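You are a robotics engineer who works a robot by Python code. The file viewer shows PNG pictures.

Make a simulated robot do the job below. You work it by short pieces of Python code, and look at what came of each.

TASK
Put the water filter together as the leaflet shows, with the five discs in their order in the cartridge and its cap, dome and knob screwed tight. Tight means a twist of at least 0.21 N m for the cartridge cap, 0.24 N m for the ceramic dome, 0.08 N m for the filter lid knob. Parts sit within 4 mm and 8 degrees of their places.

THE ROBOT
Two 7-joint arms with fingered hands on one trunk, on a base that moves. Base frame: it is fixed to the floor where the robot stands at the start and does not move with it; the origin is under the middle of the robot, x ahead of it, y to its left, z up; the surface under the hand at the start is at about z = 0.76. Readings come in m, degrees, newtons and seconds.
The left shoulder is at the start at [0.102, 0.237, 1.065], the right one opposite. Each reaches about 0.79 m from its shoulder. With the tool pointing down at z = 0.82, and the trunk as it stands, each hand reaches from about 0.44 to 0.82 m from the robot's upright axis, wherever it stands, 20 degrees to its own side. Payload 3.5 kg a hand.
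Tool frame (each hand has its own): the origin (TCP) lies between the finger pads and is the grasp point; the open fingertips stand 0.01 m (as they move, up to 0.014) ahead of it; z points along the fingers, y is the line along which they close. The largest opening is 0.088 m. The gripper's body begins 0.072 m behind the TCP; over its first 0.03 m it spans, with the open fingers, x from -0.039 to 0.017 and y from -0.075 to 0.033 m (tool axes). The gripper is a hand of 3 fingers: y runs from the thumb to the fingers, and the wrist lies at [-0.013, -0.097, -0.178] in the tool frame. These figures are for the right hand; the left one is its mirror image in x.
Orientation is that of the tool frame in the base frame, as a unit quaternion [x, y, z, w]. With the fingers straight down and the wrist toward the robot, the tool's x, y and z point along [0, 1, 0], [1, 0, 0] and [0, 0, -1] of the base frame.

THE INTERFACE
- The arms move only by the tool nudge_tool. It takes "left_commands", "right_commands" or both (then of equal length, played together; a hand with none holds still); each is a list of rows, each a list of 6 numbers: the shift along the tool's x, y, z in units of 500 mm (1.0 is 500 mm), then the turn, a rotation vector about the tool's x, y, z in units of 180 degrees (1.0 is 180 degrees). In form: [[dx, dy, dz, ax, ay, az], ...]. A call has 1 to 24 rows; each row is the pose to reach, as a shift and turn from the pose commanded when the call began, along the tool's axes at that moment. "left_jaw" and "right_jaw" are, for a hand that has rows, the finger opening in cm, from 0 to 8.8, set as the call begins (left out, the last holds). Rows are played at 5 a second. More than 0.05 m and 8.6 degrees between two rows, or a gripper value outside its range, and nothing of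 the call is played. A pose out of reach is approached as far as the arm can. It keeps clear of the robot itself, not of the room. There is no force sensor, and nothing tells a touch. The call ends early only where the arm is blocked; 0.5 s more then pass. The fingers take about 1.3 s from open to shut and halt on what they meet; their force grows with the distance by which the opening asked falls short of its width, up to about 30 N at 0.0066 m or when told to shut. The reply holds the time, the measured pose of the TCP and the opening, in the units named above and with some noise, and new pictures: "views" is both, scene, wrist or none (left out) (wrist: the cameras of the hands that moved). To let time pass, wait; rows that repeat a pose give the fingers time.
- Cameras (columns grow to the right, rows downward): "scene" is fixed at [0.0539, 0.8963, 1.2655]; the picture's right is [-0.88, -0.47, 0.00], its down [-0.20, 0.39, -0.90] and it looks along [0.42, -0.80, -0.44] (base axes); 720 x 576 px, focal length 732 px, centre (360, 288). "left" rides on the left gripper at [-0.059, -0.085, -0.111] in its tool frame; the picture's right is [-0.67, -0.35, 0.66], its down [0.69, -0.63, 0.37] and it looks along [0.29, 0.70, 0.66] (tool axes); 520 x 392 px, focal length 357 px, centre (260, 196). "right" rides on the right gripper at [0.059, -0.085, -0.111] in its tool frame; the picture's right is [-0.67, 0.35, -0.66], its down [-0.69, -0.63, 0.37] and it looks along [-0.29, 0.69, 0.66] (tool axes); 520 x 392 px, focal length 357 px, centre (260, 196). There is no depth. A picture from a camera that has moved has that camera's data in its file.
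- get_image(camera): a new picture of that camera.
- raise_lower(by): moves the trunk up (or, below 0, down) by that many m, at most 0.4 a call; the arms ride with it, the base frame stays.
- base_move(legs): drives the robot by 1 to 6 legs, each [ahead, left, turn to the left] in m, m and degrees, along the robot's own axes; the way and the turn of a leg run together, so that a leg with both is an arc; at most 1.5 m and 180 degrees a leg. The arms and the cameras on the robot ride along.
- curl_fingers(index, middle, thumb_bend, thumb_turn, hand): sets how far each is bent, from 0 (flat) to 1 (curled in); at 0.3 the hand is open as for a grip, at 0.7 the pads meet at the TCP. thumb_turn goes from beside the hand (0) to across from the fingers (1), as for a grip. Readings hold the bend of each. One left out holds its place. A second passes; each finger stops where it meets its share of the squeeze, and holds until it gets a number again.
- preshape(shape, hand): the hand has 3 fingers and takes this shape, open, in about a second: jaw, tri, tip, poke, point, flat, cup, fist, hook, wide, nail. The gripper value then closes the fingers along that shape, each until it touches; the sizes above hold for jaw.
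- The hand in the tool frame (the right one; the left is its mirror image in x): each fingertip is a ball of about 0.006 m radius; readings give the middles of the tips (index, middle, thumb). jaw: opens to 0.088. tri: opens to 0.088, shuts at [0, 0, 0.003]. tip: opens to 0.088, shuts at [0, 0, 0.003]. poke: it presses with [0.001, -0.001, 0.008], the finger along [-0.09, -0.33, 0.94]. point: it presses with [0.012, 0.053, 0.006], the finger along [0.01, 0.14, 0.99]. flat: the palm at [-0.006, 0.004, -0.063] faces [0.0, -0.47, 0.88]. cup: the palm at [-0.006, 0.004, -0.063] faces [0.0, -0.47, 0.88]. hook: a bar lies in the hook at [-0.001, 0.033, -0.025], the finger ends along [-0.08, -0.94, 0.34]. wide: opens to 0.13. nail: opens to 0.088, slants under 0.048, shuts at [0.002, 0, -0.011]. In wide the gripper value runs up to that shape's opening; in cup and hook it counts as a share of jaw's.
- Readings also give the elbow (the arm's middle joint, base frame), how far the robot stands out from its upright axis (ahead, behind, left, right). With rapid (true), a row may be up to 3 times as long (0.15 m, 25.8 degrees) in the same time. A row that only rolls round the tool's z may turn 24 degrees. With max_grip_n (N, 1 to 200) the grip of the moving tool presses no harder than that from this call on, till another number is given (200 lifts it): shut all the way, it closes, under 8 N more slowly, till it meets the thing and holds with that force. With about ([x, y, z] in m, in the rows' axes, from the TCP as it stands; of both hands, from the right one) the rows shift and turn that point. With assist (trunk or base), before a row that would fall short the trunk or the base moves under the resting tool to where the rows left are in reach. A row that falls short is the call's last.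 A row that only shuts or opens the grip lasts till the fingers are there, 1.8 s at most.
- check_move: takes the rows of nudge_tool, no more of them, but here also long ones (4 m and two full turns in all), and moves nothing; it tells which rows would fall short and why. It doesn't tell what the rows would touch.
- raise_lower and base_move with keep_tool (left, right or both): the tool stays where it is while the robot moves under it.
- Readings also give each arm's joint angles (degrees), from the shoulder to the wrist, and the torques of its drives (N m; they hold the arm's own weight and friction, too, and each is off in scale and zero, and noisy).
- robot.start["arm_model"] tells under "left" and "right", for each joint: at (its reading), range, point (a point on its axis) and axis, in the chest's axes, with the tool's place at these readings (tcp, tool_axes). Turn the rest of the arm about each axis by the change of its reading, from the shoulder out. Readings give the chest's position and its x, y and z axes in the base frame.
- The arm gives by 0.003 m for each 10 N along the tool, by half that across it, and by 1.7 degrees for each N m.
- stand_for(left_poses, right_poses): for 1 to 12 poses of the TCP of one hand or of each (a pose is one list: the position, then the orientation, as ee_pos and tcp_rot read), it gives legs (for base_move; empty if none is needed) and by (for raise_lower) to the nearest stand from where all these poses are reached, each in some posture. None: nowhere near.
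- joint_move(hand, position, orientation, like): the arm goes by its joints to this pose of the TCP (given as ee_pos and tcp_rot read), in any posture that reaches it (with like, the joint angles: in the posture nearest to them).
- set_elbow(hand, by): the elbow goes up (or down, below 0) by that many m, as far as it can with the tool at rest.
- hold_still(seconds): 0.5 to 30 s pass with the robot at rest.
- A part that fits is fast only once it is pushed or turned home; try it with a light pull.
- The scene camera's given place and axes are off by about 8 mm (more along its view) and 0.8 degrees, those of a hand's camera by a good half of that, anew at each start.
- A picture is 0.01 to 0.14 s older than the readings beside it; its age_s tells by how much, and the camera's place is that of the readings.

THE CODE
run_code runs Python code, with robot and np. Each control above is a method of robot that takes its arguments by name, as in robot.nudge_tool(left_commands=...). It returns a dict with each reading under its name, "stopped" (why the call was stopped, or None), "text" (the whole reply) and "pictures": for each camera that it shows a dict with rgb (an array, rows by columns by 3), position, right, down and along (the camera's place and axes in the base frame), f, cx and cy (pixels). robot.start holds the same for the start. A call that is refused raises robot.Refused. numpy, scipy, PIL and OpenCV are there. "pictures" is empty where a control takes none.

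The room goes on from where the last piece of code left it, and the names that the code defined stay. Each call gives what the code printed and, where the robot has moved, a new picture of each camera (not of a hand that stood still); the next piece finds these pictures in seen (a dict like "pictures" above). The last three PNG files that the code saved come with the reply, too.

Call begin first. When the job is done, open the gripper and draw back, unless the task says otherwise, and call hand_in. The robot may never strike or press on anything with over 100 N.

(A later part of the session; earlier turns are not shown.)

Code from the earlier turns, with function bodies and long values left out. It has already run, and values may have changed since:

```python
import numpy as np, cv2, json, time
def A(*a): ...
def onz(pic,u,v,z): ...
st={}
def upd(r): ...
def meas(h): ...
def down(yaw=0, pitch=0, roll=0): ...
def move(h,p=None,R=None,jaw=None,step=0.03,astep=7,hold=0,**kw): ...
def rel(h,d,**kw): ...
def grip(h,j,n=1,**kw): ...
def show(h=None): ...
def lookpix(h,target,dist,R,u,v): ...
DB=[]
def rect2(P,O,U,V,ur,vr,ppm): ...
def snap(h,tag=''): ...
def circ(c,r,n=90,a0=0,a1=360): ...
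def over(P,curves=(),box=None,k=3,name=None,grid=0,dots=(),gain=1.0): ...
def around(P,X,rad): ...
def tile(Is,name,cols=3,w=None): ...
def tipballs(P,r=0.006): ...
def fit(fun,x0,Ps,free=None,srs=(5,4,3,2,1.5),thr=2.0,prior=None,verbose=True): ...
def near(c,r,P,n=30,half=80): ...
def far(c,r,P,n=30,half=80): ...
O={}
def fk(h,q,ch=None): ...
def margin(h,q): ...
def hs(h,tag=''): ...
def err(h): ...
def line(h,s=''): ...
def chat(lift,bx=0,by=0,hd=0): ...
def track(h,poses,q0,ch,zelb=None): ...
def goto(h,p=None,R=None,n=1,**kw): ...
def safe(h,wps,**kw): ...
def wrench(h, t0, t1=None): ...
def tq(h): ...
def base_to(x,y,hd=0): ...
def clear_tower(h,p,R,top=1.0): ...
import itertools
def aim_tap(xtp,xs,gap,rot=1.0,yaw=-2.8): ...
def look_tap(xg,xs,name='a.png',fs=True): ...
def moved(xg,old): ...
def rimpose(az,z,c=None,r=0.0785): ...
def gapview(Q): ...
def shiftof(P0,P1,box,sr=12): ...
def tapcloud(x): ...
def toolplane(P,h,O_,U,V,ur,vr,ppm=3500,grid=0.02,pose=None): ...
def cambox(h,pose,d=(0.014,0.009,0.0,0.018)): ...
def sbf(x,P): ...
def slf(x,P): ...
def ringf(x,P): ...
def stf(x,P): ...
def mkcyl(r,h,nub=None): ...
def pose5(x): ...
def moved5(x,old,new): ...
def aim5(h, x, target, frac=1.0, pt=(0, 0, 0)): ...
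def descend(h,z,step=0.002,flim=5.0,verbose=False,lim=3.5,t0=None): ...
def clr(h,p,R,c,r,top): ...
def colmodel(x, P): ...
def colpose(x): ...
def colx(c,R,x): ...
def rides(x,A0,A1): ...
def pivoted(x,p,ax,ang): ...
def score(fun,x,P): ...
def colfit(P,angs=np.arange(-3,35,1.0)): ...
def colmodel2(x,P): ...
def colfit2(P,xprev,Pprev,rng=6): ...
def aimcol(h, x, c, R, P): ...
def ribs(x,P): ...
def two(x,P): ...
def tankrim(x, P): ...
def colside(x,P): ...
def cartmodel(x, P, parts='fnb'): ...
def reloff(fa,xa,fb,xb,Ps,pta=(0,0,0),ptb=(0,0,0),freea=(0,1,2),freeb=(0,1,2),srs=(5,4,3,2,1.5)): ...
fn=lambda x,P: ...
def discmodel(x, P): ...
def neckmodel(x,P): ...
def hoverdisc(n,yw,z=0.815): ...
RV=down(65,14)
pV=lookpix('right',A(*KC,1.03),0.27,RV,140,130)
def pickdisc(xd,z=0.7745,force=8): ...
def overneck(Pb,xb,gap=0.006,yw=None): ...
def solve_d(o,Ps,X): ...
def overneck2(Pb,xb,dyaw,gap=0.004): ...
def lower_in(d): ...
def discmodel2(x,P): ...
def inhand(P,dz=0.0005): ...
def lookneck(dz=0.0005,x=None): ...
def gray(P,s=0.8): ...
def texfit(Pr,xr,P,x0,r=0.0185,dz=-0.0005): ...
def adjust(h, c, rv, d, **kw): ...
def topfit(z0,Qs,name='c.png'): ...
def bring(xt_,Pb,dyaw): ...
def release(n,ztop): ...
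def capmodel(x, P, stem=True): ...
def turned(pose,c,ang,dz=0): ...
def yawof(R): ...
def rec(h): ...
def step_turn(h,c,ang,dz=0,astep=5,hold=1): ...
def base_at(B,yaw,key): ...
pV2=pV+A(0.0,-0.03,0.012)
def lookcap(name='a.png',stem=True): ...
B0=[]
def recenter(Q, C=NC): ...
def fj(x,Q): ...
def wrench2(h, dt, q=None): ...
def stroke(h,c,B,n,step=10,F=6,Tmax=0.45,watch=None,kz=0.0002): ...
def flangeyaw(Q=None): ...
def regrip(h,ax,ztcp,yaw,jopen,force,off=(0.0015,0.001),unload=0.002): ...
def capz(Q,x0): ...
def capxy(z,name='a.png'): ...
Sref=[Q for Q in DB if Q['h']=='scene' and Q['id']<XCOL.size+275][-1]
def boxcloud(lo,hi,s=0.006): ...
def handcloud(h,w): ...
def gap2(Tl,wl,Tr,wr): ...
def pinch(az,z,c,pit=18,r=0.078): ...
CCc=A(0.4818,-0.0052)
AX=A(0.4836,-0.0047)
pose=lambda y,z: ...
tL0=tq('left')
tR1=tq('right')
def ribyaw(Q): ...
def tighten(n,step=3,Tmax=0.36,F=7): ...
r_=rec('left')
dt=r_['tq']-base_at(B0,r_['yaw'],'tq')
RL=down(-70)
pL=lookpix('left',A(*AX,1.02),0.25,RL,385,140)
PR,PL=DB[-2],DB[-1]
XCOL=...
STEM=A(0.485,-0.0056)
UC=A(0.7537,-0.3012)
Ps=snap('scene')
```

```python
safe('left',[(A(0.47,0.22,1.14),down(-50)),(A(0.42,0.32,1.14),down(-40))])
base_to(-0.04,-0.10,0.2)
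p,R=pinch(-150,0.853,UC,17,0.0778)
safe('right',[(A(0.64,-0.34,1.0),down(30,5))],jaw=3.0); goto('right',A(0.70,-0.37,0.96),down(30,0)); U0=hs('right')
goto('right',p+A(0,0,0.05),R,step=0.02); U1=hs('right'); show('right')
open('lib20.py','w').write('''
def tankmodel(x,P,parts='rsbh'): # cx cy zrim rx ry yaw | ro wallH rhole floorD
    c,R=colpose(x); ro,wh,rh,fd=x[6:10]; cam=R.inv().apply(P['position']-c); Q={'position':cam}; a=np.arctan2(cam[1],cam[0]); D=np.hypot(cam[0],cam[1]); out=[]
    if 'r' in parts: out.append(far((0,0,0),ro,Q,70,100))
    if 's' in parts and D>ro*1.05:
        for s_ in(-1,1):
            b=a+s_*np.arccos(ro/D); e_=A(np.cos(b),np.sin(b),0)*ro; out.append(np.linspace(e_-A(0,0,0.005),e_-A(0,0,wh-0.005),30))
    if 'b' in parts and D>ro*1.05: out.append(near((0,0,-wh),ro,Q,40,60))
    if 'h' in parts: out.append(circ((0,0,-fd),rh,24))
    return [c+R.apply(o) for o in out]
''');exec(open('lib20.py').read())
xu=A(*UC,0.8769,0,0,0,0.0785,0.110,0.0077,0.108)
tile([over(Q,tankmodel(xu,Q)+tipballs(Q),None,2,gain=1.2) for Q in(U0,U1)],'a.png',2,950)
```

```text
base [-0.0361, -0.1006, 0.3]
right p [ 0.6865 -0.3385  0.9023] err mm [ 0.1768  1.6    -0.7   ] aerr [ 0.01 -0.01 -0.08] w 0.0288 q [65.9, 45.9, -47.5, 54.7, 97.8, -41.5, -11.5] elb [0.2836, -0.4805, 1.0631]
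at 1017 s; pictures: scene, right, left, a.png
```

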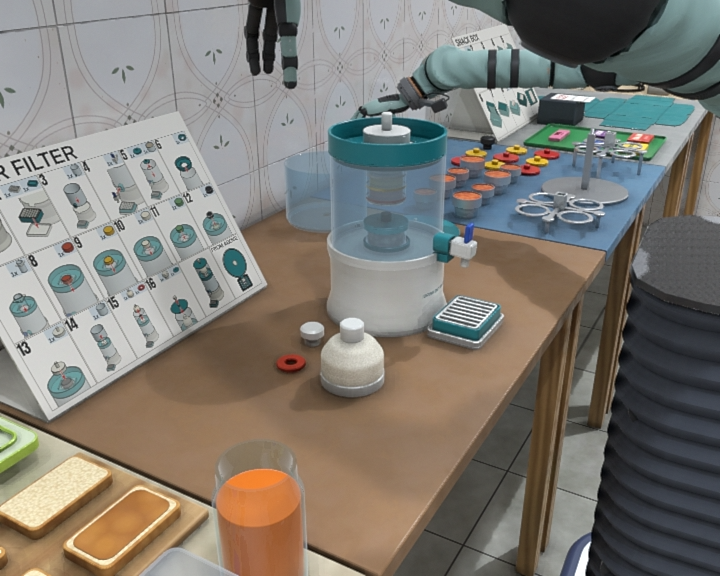

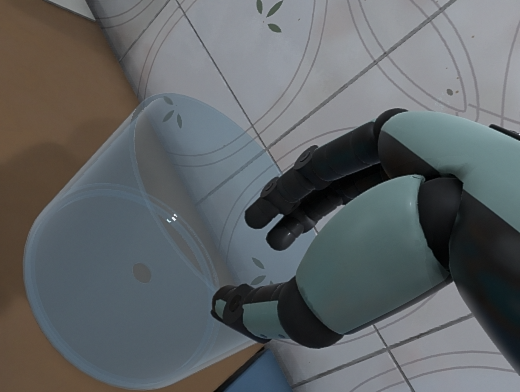

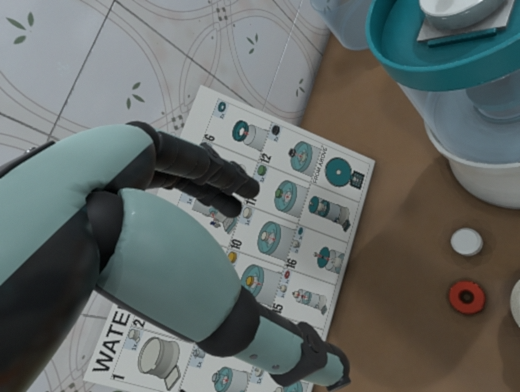

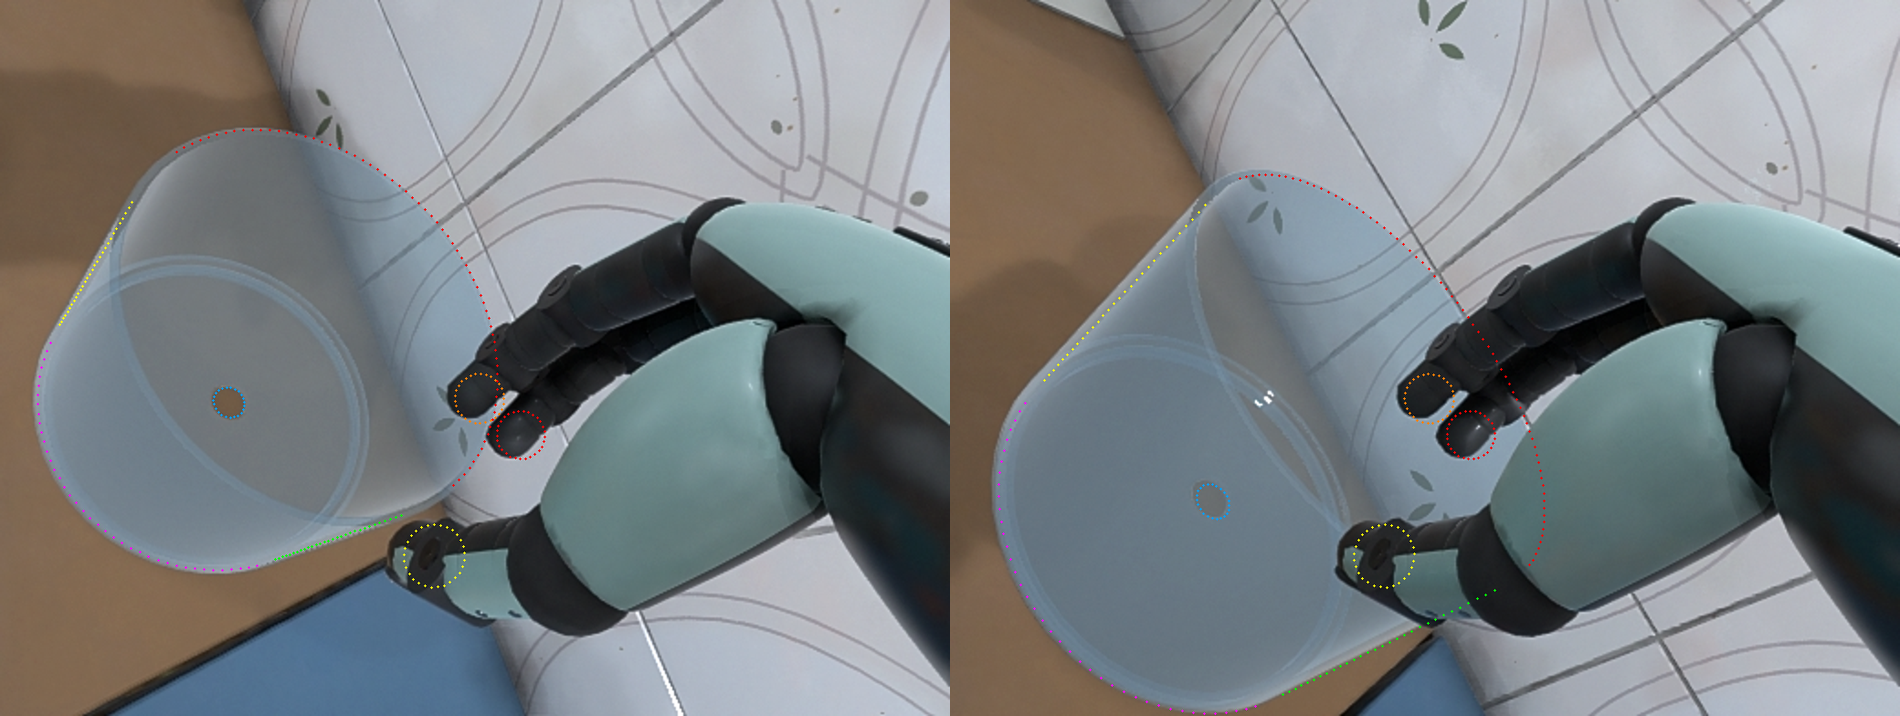

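```python
xu=fit(tankmodel,xu,[U0,U1],free=[0,1,2,6,7,8,9],srs=(5,4,3,2,1.5),prior=[.003]*3+[1,1,1]+[.002]*4)
p,R=pinch(-150,xu[2]-0.022,xu[:2],17,xu[6]-0.0012)
goto('right',p+A(0,0,0.042),R)
if descend('right',p[2],step=0.005,flim=4):
    U2=hs('right'); x2=fit(tankmodel,xu,[U2],free=[0,1],srs=(4,3,2,1.5)); tR=tq('right')
    grip('right',0,2,max_grip_n=30); print(st['right_fingertips'],wrench('right',tR).round(2))
    U3=hs('right'); x3=fit(tankmodel,x2,[U3],free=range(5),srs=(8,6,4,3,2,1.5))
    tile([over(Q,tankmodel(x,Q)+tipballs(Q),None,2,gain=1.2) for Q,x in((U2,x2),(U3,x3))],'a.png',2,950)
```

```text
n 264 med 0.28 [ 0.753  -0.3004  0.8761  0.      0.      0.      0.0804  0.1064  0.0077  0.1073]
at [ 0.6843 -0.3396  0.8532] e [-0.1  0.4 -0.9]
   n 110 med 0.57 [ 0.7519 -0.3028  0.8761  0.      0.      0.      0.0804  0.1064  0.0077  0.1073]
[[0.005, 0.0026, 0.0033], [-0.0082, 0.0051, 0.0029], [-0.0005, -0.0054, 0.002]] [ 5.68 -1.41 -2.39  0.32  0.62  0.65]
   n 73 med 0.34 [ 0.7513 -0.299   0.8783 -0.8568  2.7117  0.      0.0804  0.1064  0.0077  0.1073]
at 1026 s; pictures: scene, right, a.png
```

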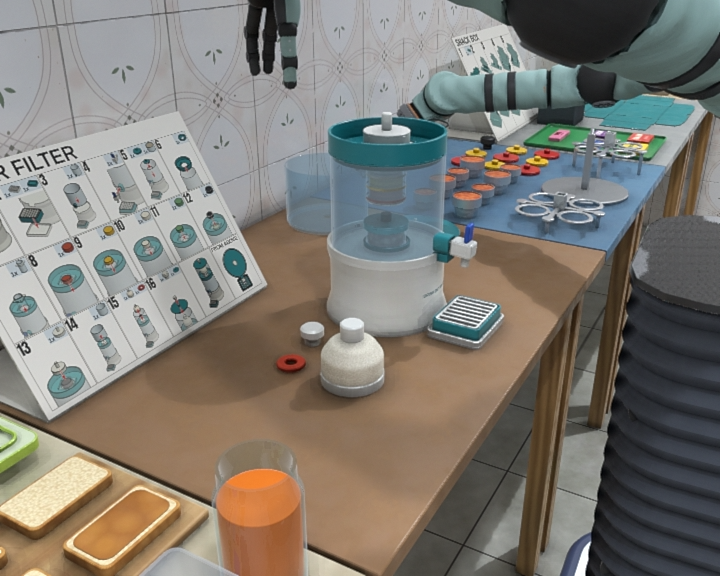

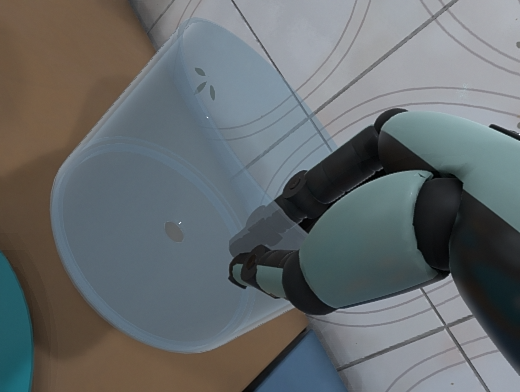

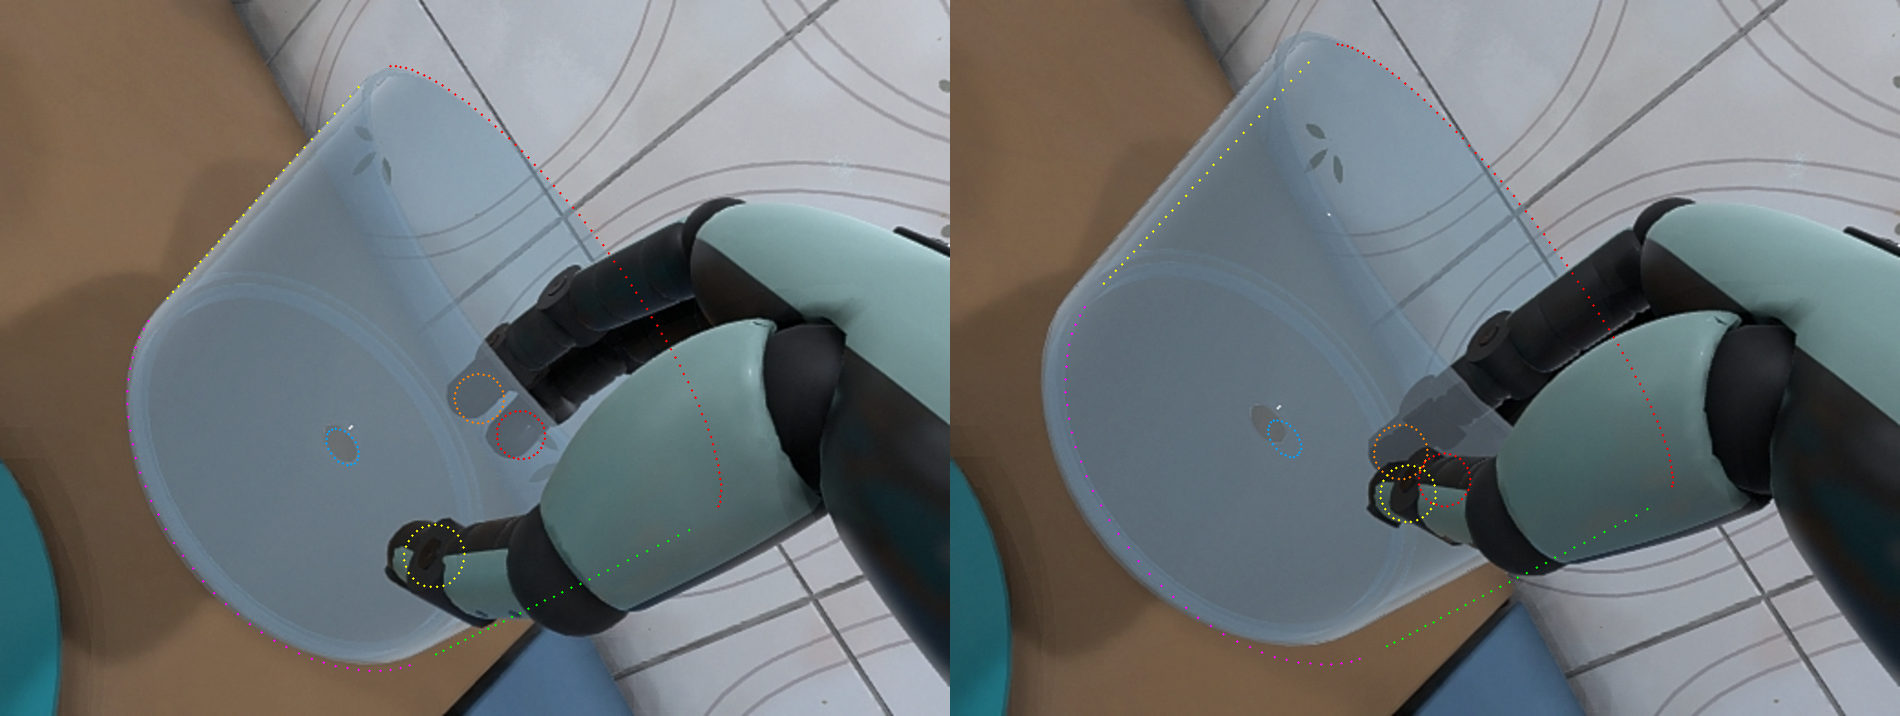

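```python
open('lib20.py','a').write('''
def tankfit(P,xprev,Pprev,rng=6,stp=1.5,Ps=None):
    x0=rides(xprev,Pprev['meas'],P['meas']); p,R=P['meas']; piv=p+R.apply([0,0,0.002]); n=colpose(x0)[1].apply([0,0,1]); ax=[R.apply([1,0,0]),np.cross(n,R.apply([1,0,0])),n]
    def mk(v):
        x=x0
        for a,t in zip(ax,v): x=pivoted(x,piv,a,t)
        return x
    g=np.arange(-rng,rng+.01,stp); best=max(((score(tankmodel,mk(v),P),v) for v in itertools.product(g,g[abs(g)<=rng*0.6],g)),key=lambda t:t[0])
    x=fit(tankmodel,mk(best[1]),Ps or [P],free=range(5),srs=(5,4,3,2,1.5),verbose=False,prior=[.002,.002,.002,2,2]+[1]*5)
    c_,R_=colpose(x); print('rot',np.array(best[1]),'x',x[:5].round(4),'med %.2f n %d'%(fit.med,fit.n),'in tool c',R.inv().apply(c_-p).round(4),'n',R.inv().apply(R_.apply([0,0,1])).round(3),'low %.4f'%(c_+R_.apply(circ((0,0,-0.117),0.074)))[:,2].min()); return x
''');exec(open('lib20.py').read())
x2=fit(tankmodel,xu,[U2],free=[0,1,2],srs=(4,3,2,1.5))
x3=tankfit(U3,x2,U2,9)
rel('right',(-0.002,0.002,0.02),step=0.005,hold=3,quiet=True); print(wrench('right',tR).round(2))
U4=hs('right'); x4=tankfit(U4,x3,U3,9)
upd(robot.hold_still(seconds=6)); U5=hs('right'); x5=tankfit(U5,x4,U4,3)
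tile([over(Q,tankmodel(x,Q),(30,0,400,392),2,gain=1.2) for Q,x in((U3,x3),(U4,x4),(U5,x5))],'a.png',3,640)
```

```text
n 123 med 0.26 [ 0.7528 -0.302   0.8751  0.      0.      0.      0.0804  0.1064  0.0077  0.1073]
rot [0. 0. 9.] x [ 0.7461 -0.2933  0.8735  0.9073 -0.8375] med 0.30 n 154 in tool c [0.0095 0.0793 0.002 ] n [-0.004  0.266 -0.964] low 0.7550
[ 1.02  0.19 -3.28 -0.17  0.21 -0.  ]
rot [1.5 3.  6. ] x [ 0.7367 -0.2874  0.8914 -2.0274 -2.5088] med 0.26 n 158 in tool c [0.0184 0.0757 0.0033] n [ 0.054  0.265 -0.963] low 0.7704
rot [-1.5 -1.5 -3. ] x [ 0.7404 -0.2917  0.8939  0.703  -2.6222] med 0.25 n 154 in tool c [0.0126 0.0774 0.0012] n [ 0.014  0.24  -0.971] low 0.7735
at 1034 s; pictures: scene, right, a.png
```

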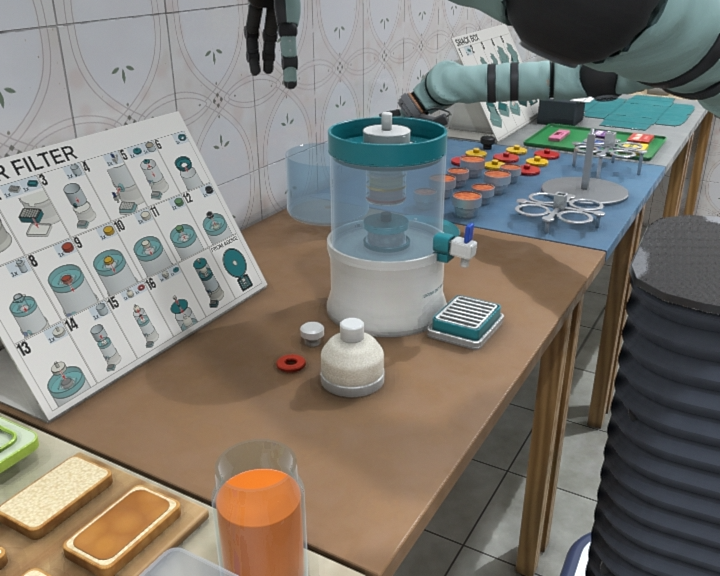

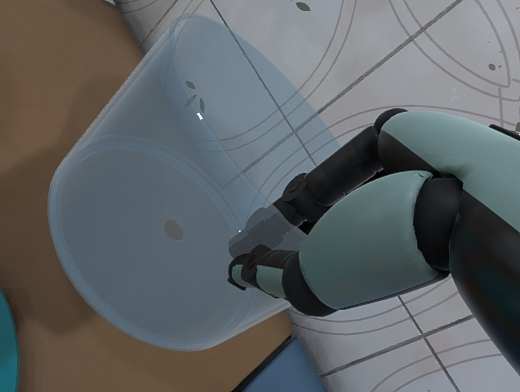

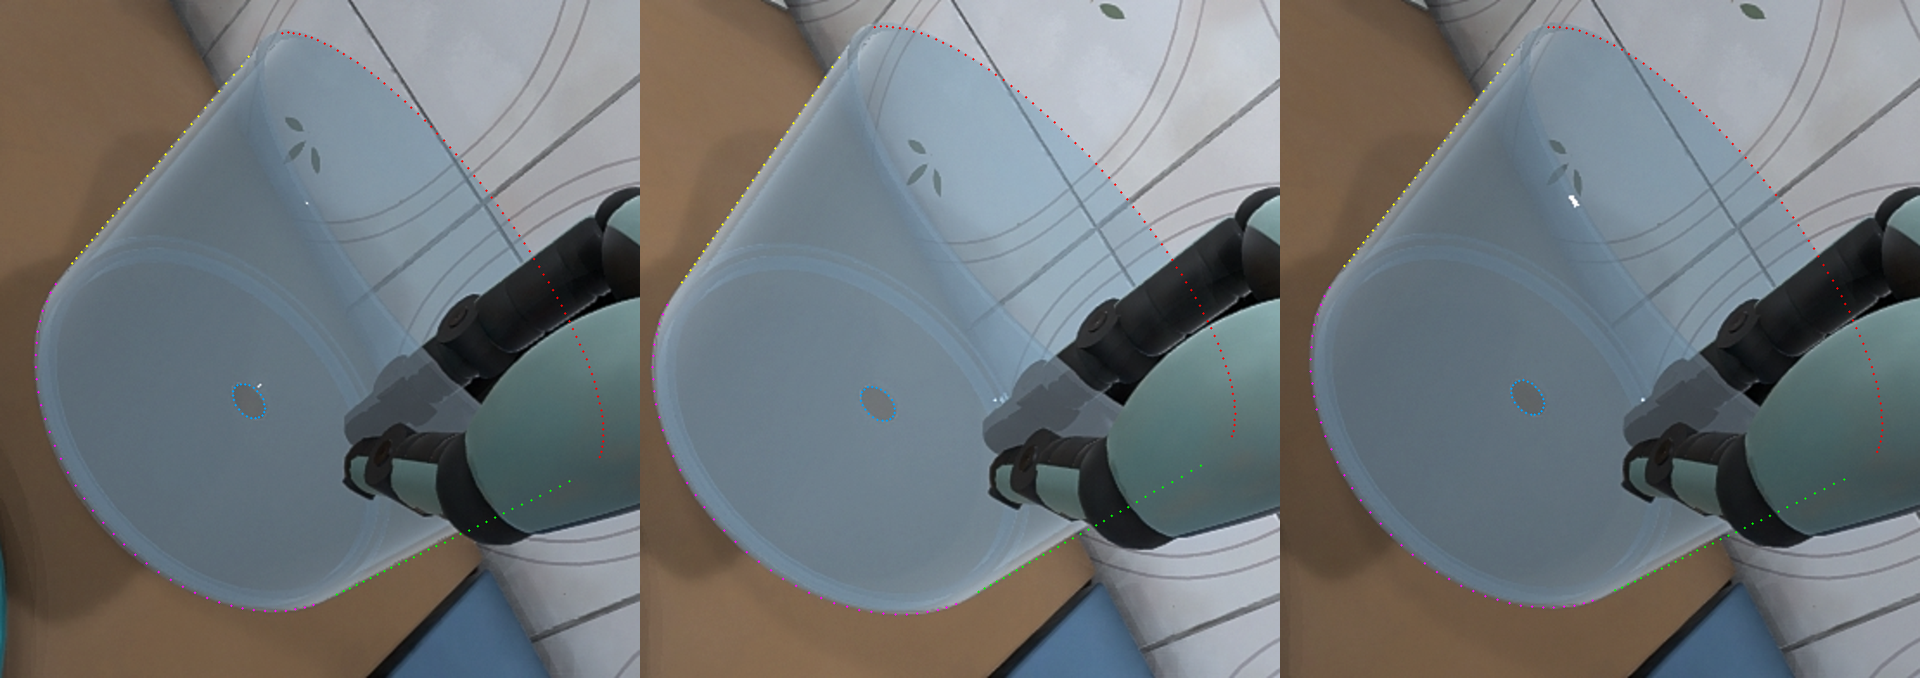

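```python
Pp,xp=U5,x5
for i in range(3):
    upd(robot.hold_still(seconds=7)); P=hs('right'); xp=tankfit(P,xp,Pp,3); Pp=P; print(st['right_fingertips'],st['right_bend'])
over(P,tankmodel(xp,P),None,2,'a.png',gain=1.2)
```

```text
rot [-1.5  1.5 -3. ] x [ 0.7425 -0.2945  0.8957 -0.2979 -4.0659] med 0.11 n 76 in tool c [ 0.0091  0.0783 -0.0004] n [ 0.042  0.228 -0.973] low 0.7737
[[0.0043, 0.0014, 0.0026], [-0.009, 0.0045, 0.0023], [0.0005, -0.0063, 0.0017]] [0.7, 0.71, 0.7, 1.0]
rot [ 3.   1.5 -3. ] x [ 0.7459 -0.2978  0.8918 -2.6705 -1.2397] med 0.10 n 23 in tool c [0.0044 0.0784 0.0039] n [ 0.054  0.29  -0.955] low 0.7711
[[0.0046, -0.002, 0.0017], [-0.008, 0.0072, 0.0044], [-0.0067, -0.0047, 0.0006]] [0.72, 0.68, 0.7, 1.0]
rot [3. 0. 0.] x [ 0.746  -0.2985  0.891  -2.4888  1.459 ] med 0.22 n 31 in tool c [0.0033 0.0762 0.0082] n [ 0.031  0.335 -0.942] low 0.7705
[[0.0029, -0.0137, -0.0046], [-0.0091, 0.0009, 0.0031], [0.0139, 0.015, -0.0042]] [0.77, 0.72, 0.7, 0.95]
at 1055 s; pictures: scene, a.png
```

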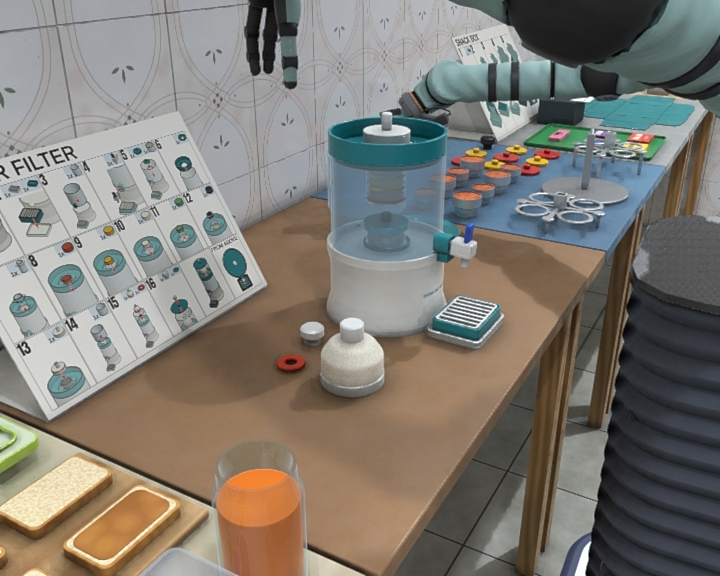

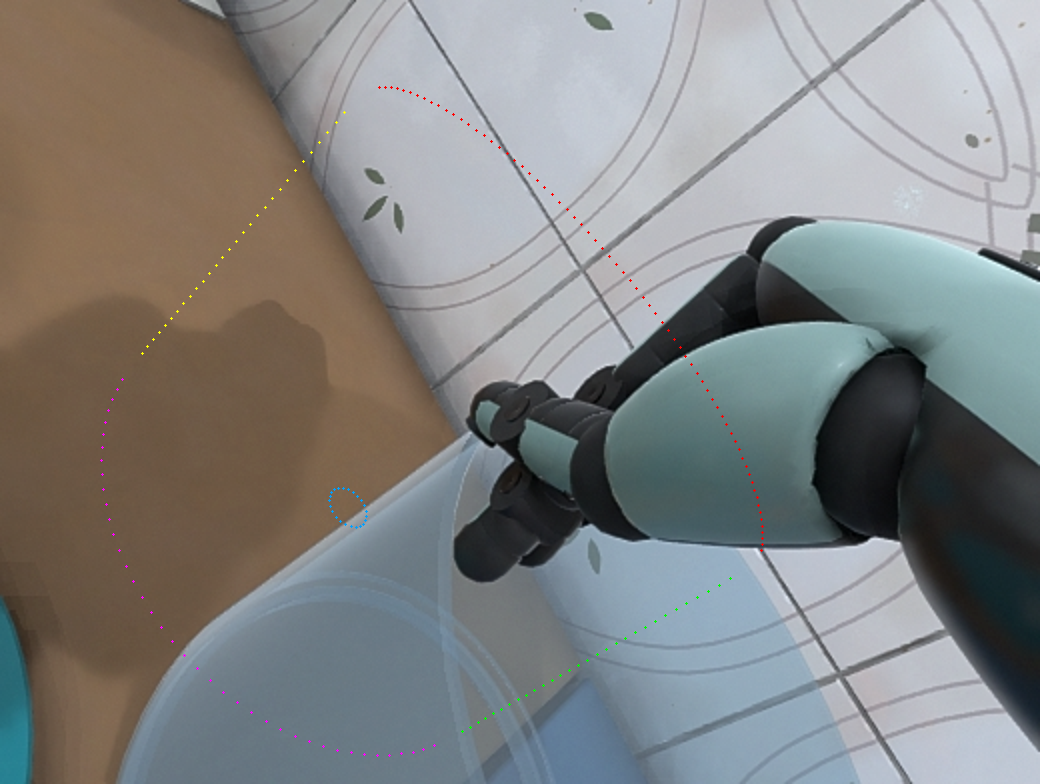

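```python
Qs=DB[-3:]; tile([over(Q,tipballs(Q),None,1,gain=1.2) for Q in Qs],'a.png',3,640)
Ps=snap('scene'); over(Ps,[],(270,60,620,260),5,'b.png'); show('right'); print(wrench('right',tR).round(2),st['right_fingertips'],st['right_bend'])
```

```text
right p [ 0.6826 -0.3391  0.8765] err mm [ 0.1846 -1.0644  2.3899] aerr [0.34 0.15 0.24] w 0.0 q [63.4, 43.8, -45.9, 52.7, 98.0, -39.9, -15.6] elb [0.2785, -0.474, 1.0522]
[-3.32 -0.06  2.56  0.04 -0.78 -0.52] [[0.0029, -0.0137, -0.0046], [-0.0091, 0.0009, 0.0031], [0.0139, 0.015, -0.0042]] [0.77, 0.72, 0.7, 0.95]
at 1057 s; pictures: a.png, b.png
```

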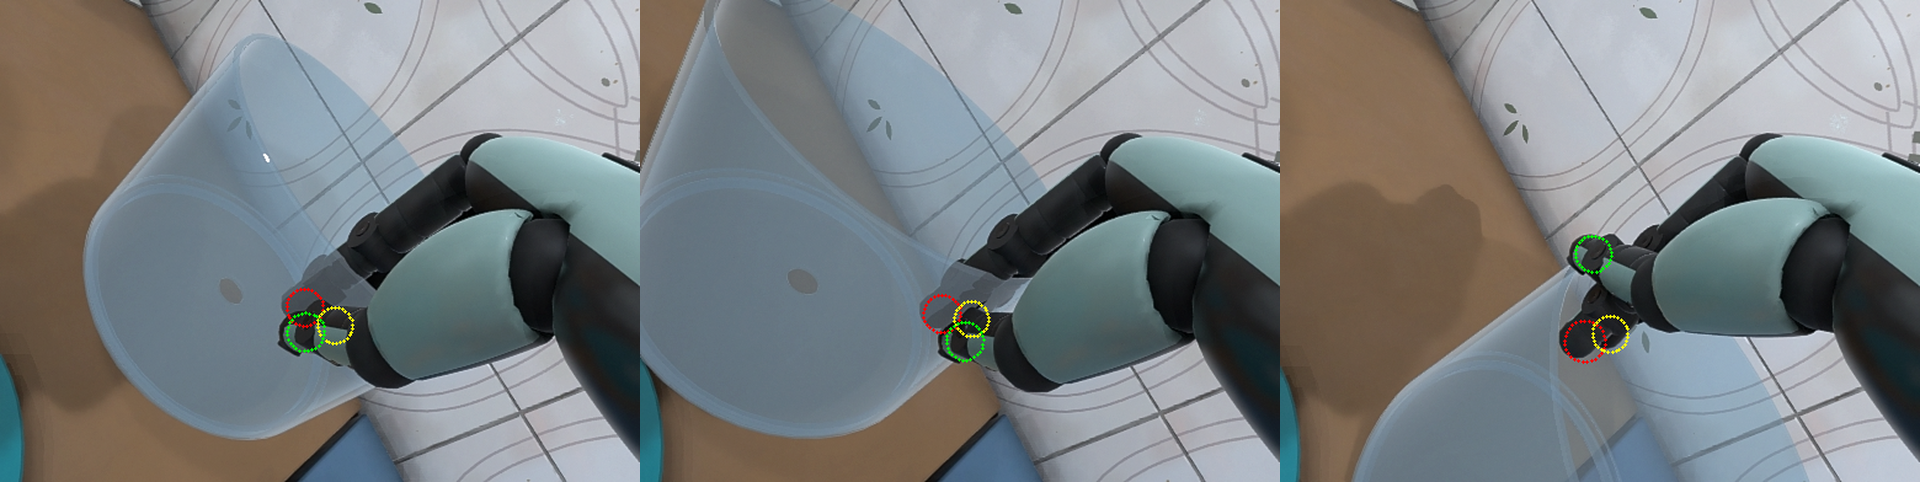

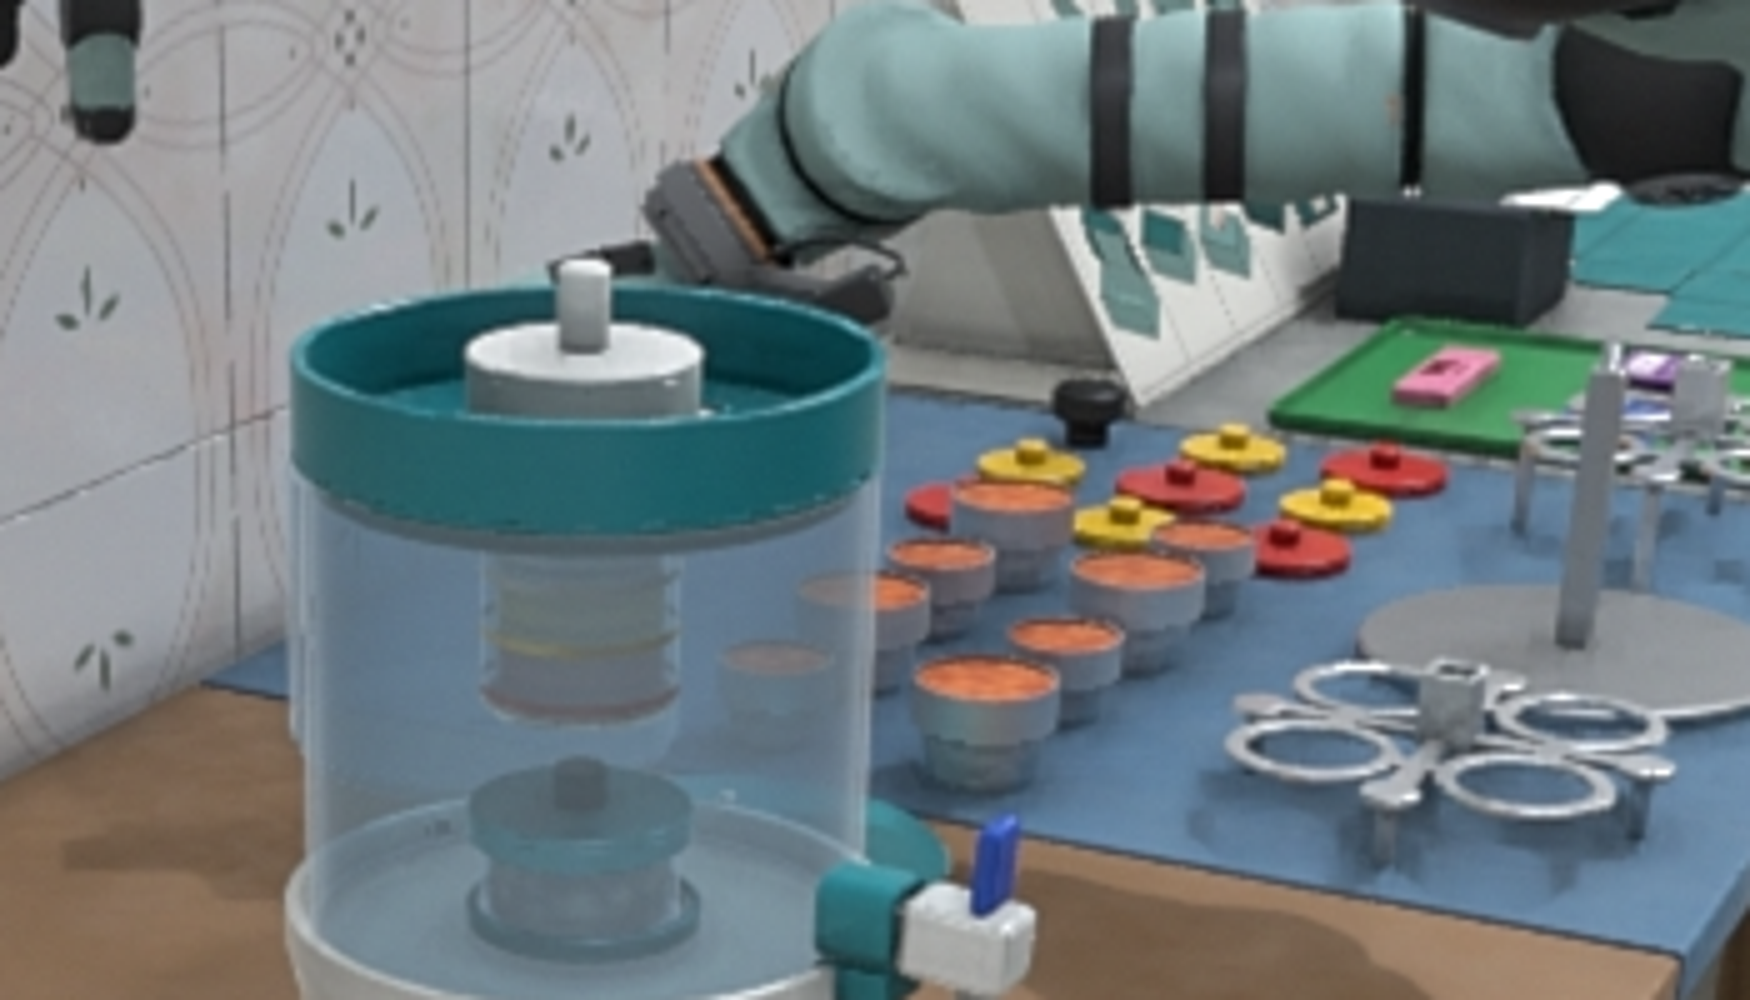

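```python
P=hs('right'); P['mask'][:,:]=1; cv2.fillPoly(P['mask'],[np.array([(520,100),(390,100),(300,175),(228,190),(222,290),(260,300),(330,280),(450,285),(520,392)])],0)
def tm(x,Q): return tankmodel(x,Q,'rsb')+[far((x[0],x[1],x[2]-x[7]),x[6],Q,40,80),near(x[:3],x[6],Q,40,75)]
best=max(((score(tm,A(a,b,0.8755,0,0,0,*xu[6:]),P),a,b) for a in np.arange(0.69,0.77,0.003) for b in np.arange(-0.44,-0.36,0.003)))
xn=fit(tm,A(best[1],best[2],0.8755,0,0,0,*xu[6:]),[P],free=range(5),srs=(4,3,2,1.5),prior=[.003,.003,.002,2,2]+[1]*5)
p,R=meas('right')
for t in A(st['right_fingertips']): X=p+R.apply(t); print(X,'r %.4f'%np.hypot(*(X[:2]-xn[:2])))
over(P,tm(xn,P)+tipballs(P),(40,150,480,392),4,'a.png',gain=1.2)
```

```text
n 95 med 0.18 [ 0.7111 -0.3958  0.8768 -0.0315  0.6146  0.      0.0804  0.1064  0.0077  0.1073]
[ 0.6687 -0.3439  0.8769] r 0.0671
[ 0.6887 -0.3461  0.8737] r 0.0545
[ 0.687  -0.3205  0.885 ] r 0.0790
at 1059 s; pictures: a.png
```

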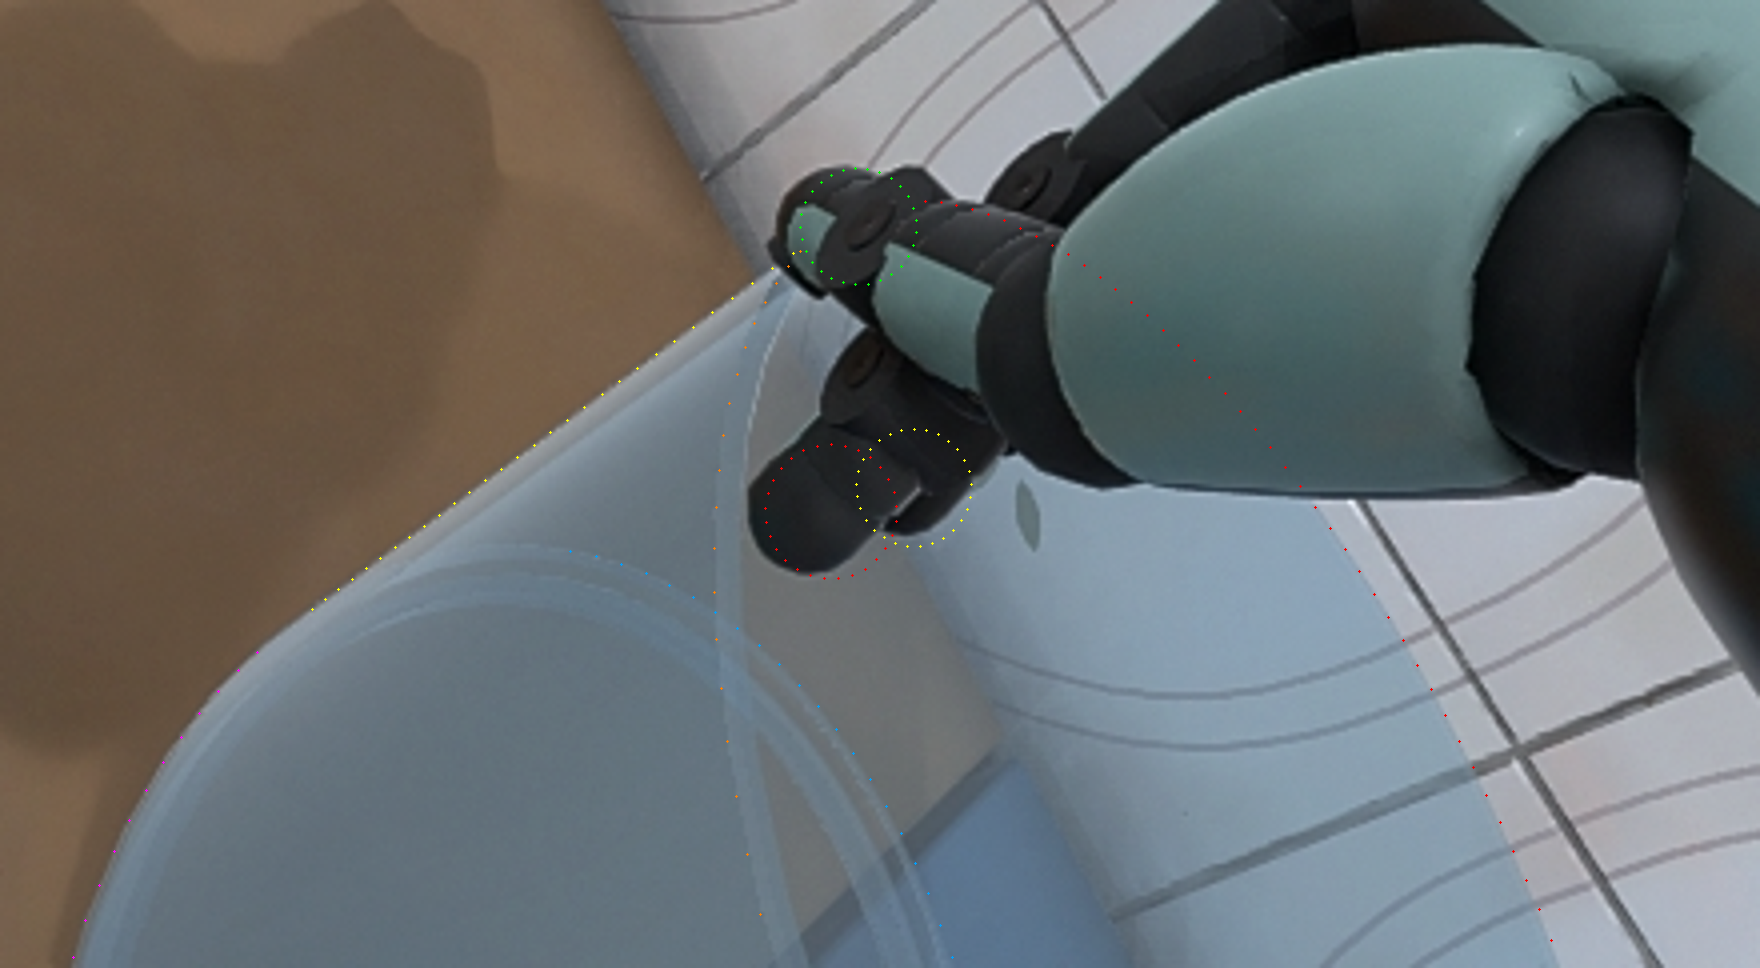

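```python
rel('right',(0,0,0.05),step=0.008,quiet=True)
grip('right',4.0,5); print(st['right_fingertips'],st['right_bend'])
R=down(15,0); pv=lookpix('right',A(0.70,-0.42,0.80),0.33,R,150,220); print(pv); safe('right',[(pv,R)]); goto('right',pv,R)
P=hs('right'); xn=fit(tankmodel,A(0.711,-0.396,0.8757,0,0,0,*xu[6:]),[P],free=[0,1,2],srs=(5,4,3,2,1.5))
over(P,tankmodel(xn,P),None,3,'a.png',gain=1.1)
```

```text
[[0.0055, 0.0261, 0.0046], [-0.0092, 0.0253, 0.003], [-0.0005, -0.0271, 0.0017]] [0.52, 0.52, 0.51, 1.0]
[ 0.619  -0.4608  0.9672]
   n 182 med 0.37 [ 0.714  -0.3936  0.874   0.      0.      0.      0.0804  0.1064  0.0077  0.1073]
at 1068 s; pictures: scene, right, a.png
```

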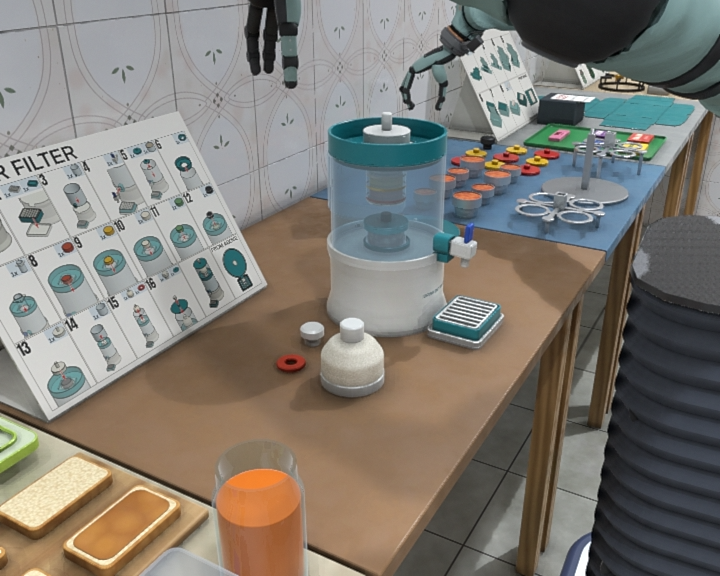

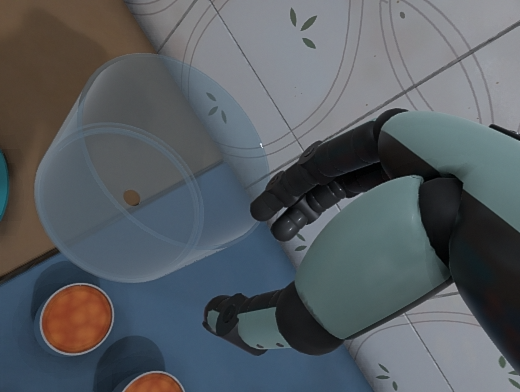

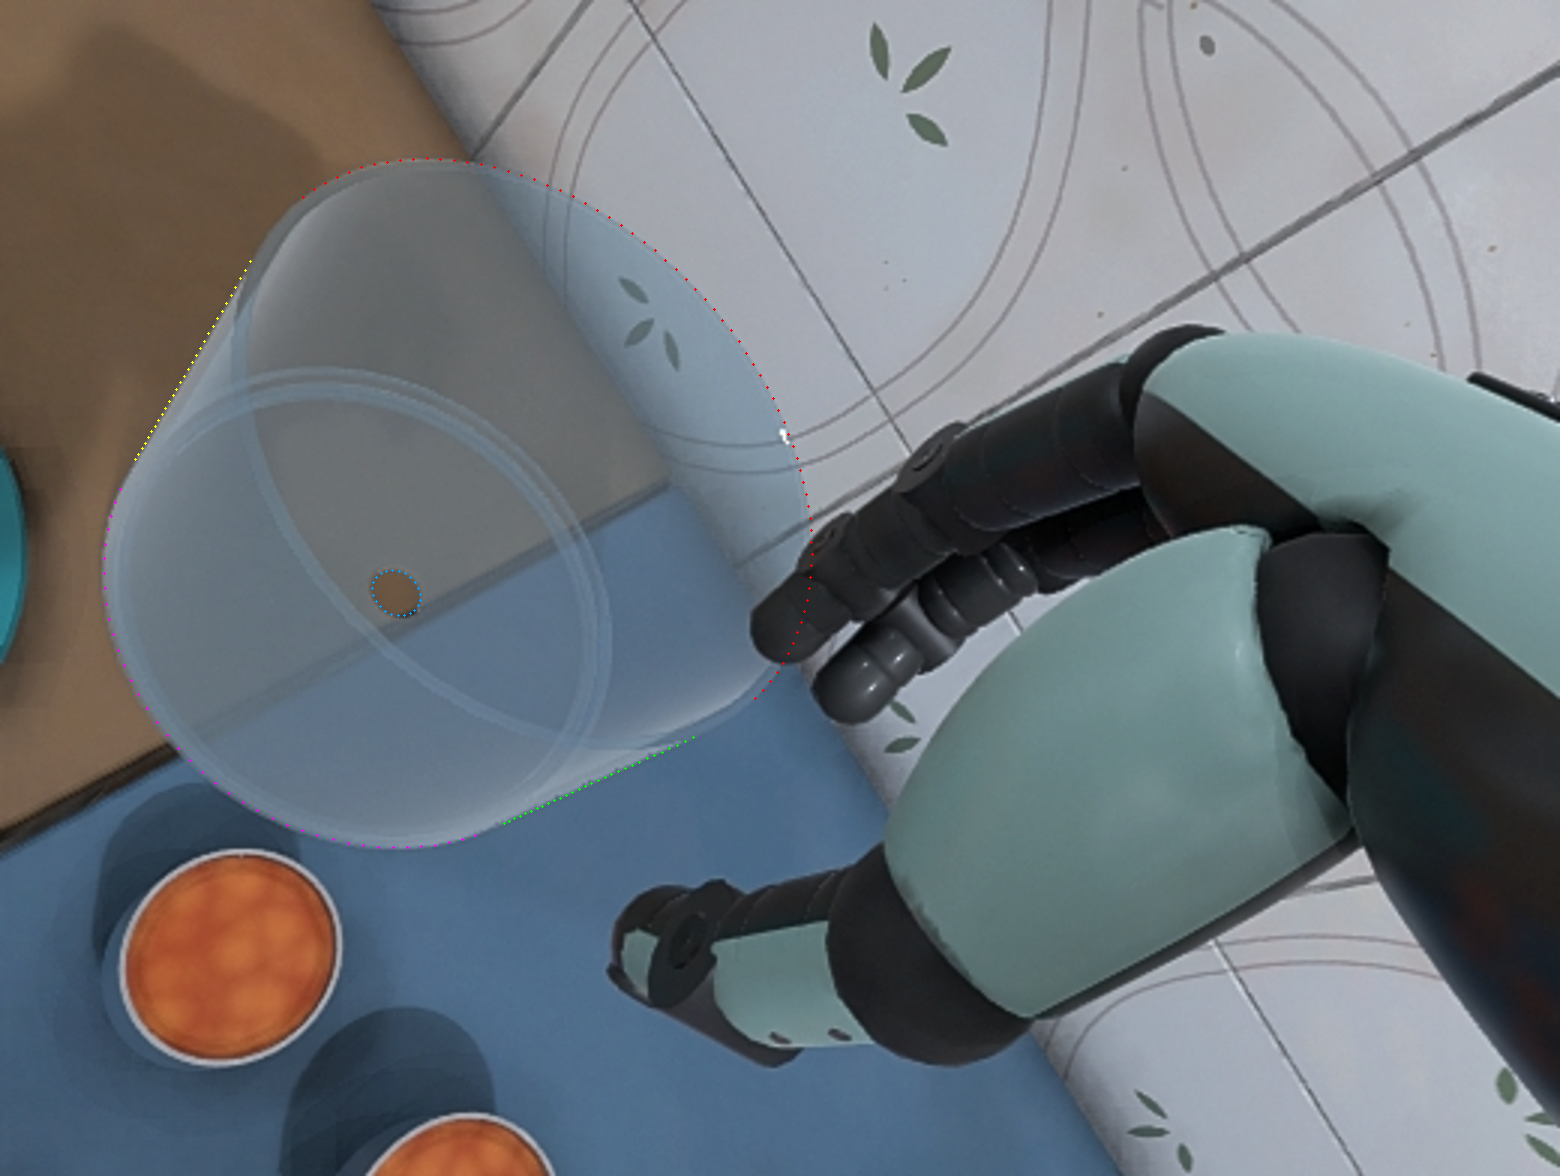

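```python
UC=A(0.713,-0.3945); print('cup',onz(P,77,319,0.80),onz(P,153,400,0.80))
LC=A(0.5619,-0.297)
safe('right',[(A(0.57,-0.33,0.95),down(30))],jaw=2.6); goto('right',A(0.585,-0.32,0.86),down(30)); L0=hs('right')
goto('right',A(*LC,0.825),down(30)); L1=hs('right')
open('lib20.py','a').write('''
def lidmodel(x,P,parts='obs'): # cx cy ztop rx ry yaw | r thick rboss hboss rstem hstem
    c,R=colpose(x); r,th,rb,hb,rs,hs_=x[6:12]; cam=R.inv().apply(P['position']-c); Q={'position':cam}; a=np.arctan2(cam[1],cam[0]); D=np.hypot(cam[0],cam[1]); out=[]
    if 'o' in parts: out+=[far((0,0,0),r,Q,70,105),near((0,0,-th),r,Q,40,60) if D>r*1.1 else near((0,0,0),r,{'position':cam*[1,1,0]/D*10},40,70)]
    if 'b' in parts: out+=[near((0,0,0),rb,Q,14,70),far((0,0,hb),rb,Q,14,80)]
    if 's' in parts:
        out.append(far((0,0,hs_-0.0003),rs,Q,10,80))
        for s_ in(-1,1):
            b=a+s_*np.arccos(min(.99,rs/D)); e_=A(np.cos(b),np.sin(b),0)*rs; out.append(np.linspace(e_+A(0,0,hb+0.001),e_+A(0,0,hs_-0.001),8))
    return [c+R.apply(o) for o in out]
''');exec(open('lib20.py').read())
xl=A(*LC,0.769,0,0,0,0.083,0.003,0.008,0.005,0.0045,0.018)
xl=fit(lambda x,P:lidmodel(x,P,'o'),xl,[L0,L1],free=[0,1,2,6,7],srs=(5,4,3,2),prior=[.003]*3+[1,1,1]+[.002]*6)
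tile([over(Q,lidmodel(xl,Q),None,2) for Q in(L0,L1)],'b.png',2,900)
tile([over(Q,[],around(Q,A(*xl[:2],0.777),0.02),10,gain=1.3) for Q in(L0,L1)]+[over(Q,lidmodel(xl,Q),around(Q,A(*xl[:2],0.777),0.02),10,gain=1.3) for Q in(L1,)],'a.png',3,600)
```

```text
cup [ 0.6041 -0.4498  0.8   ] [ 0.6104 -0.529   0.8   ]
   n 91 med 0.27 [ 0.5629 -0.297   0.7677  0.      0.      0.      0.0829  0.003   0.008   0.005   0.0045  0.018 ]
at 1073 s; pictures: scene, right, b.png, a.png
```

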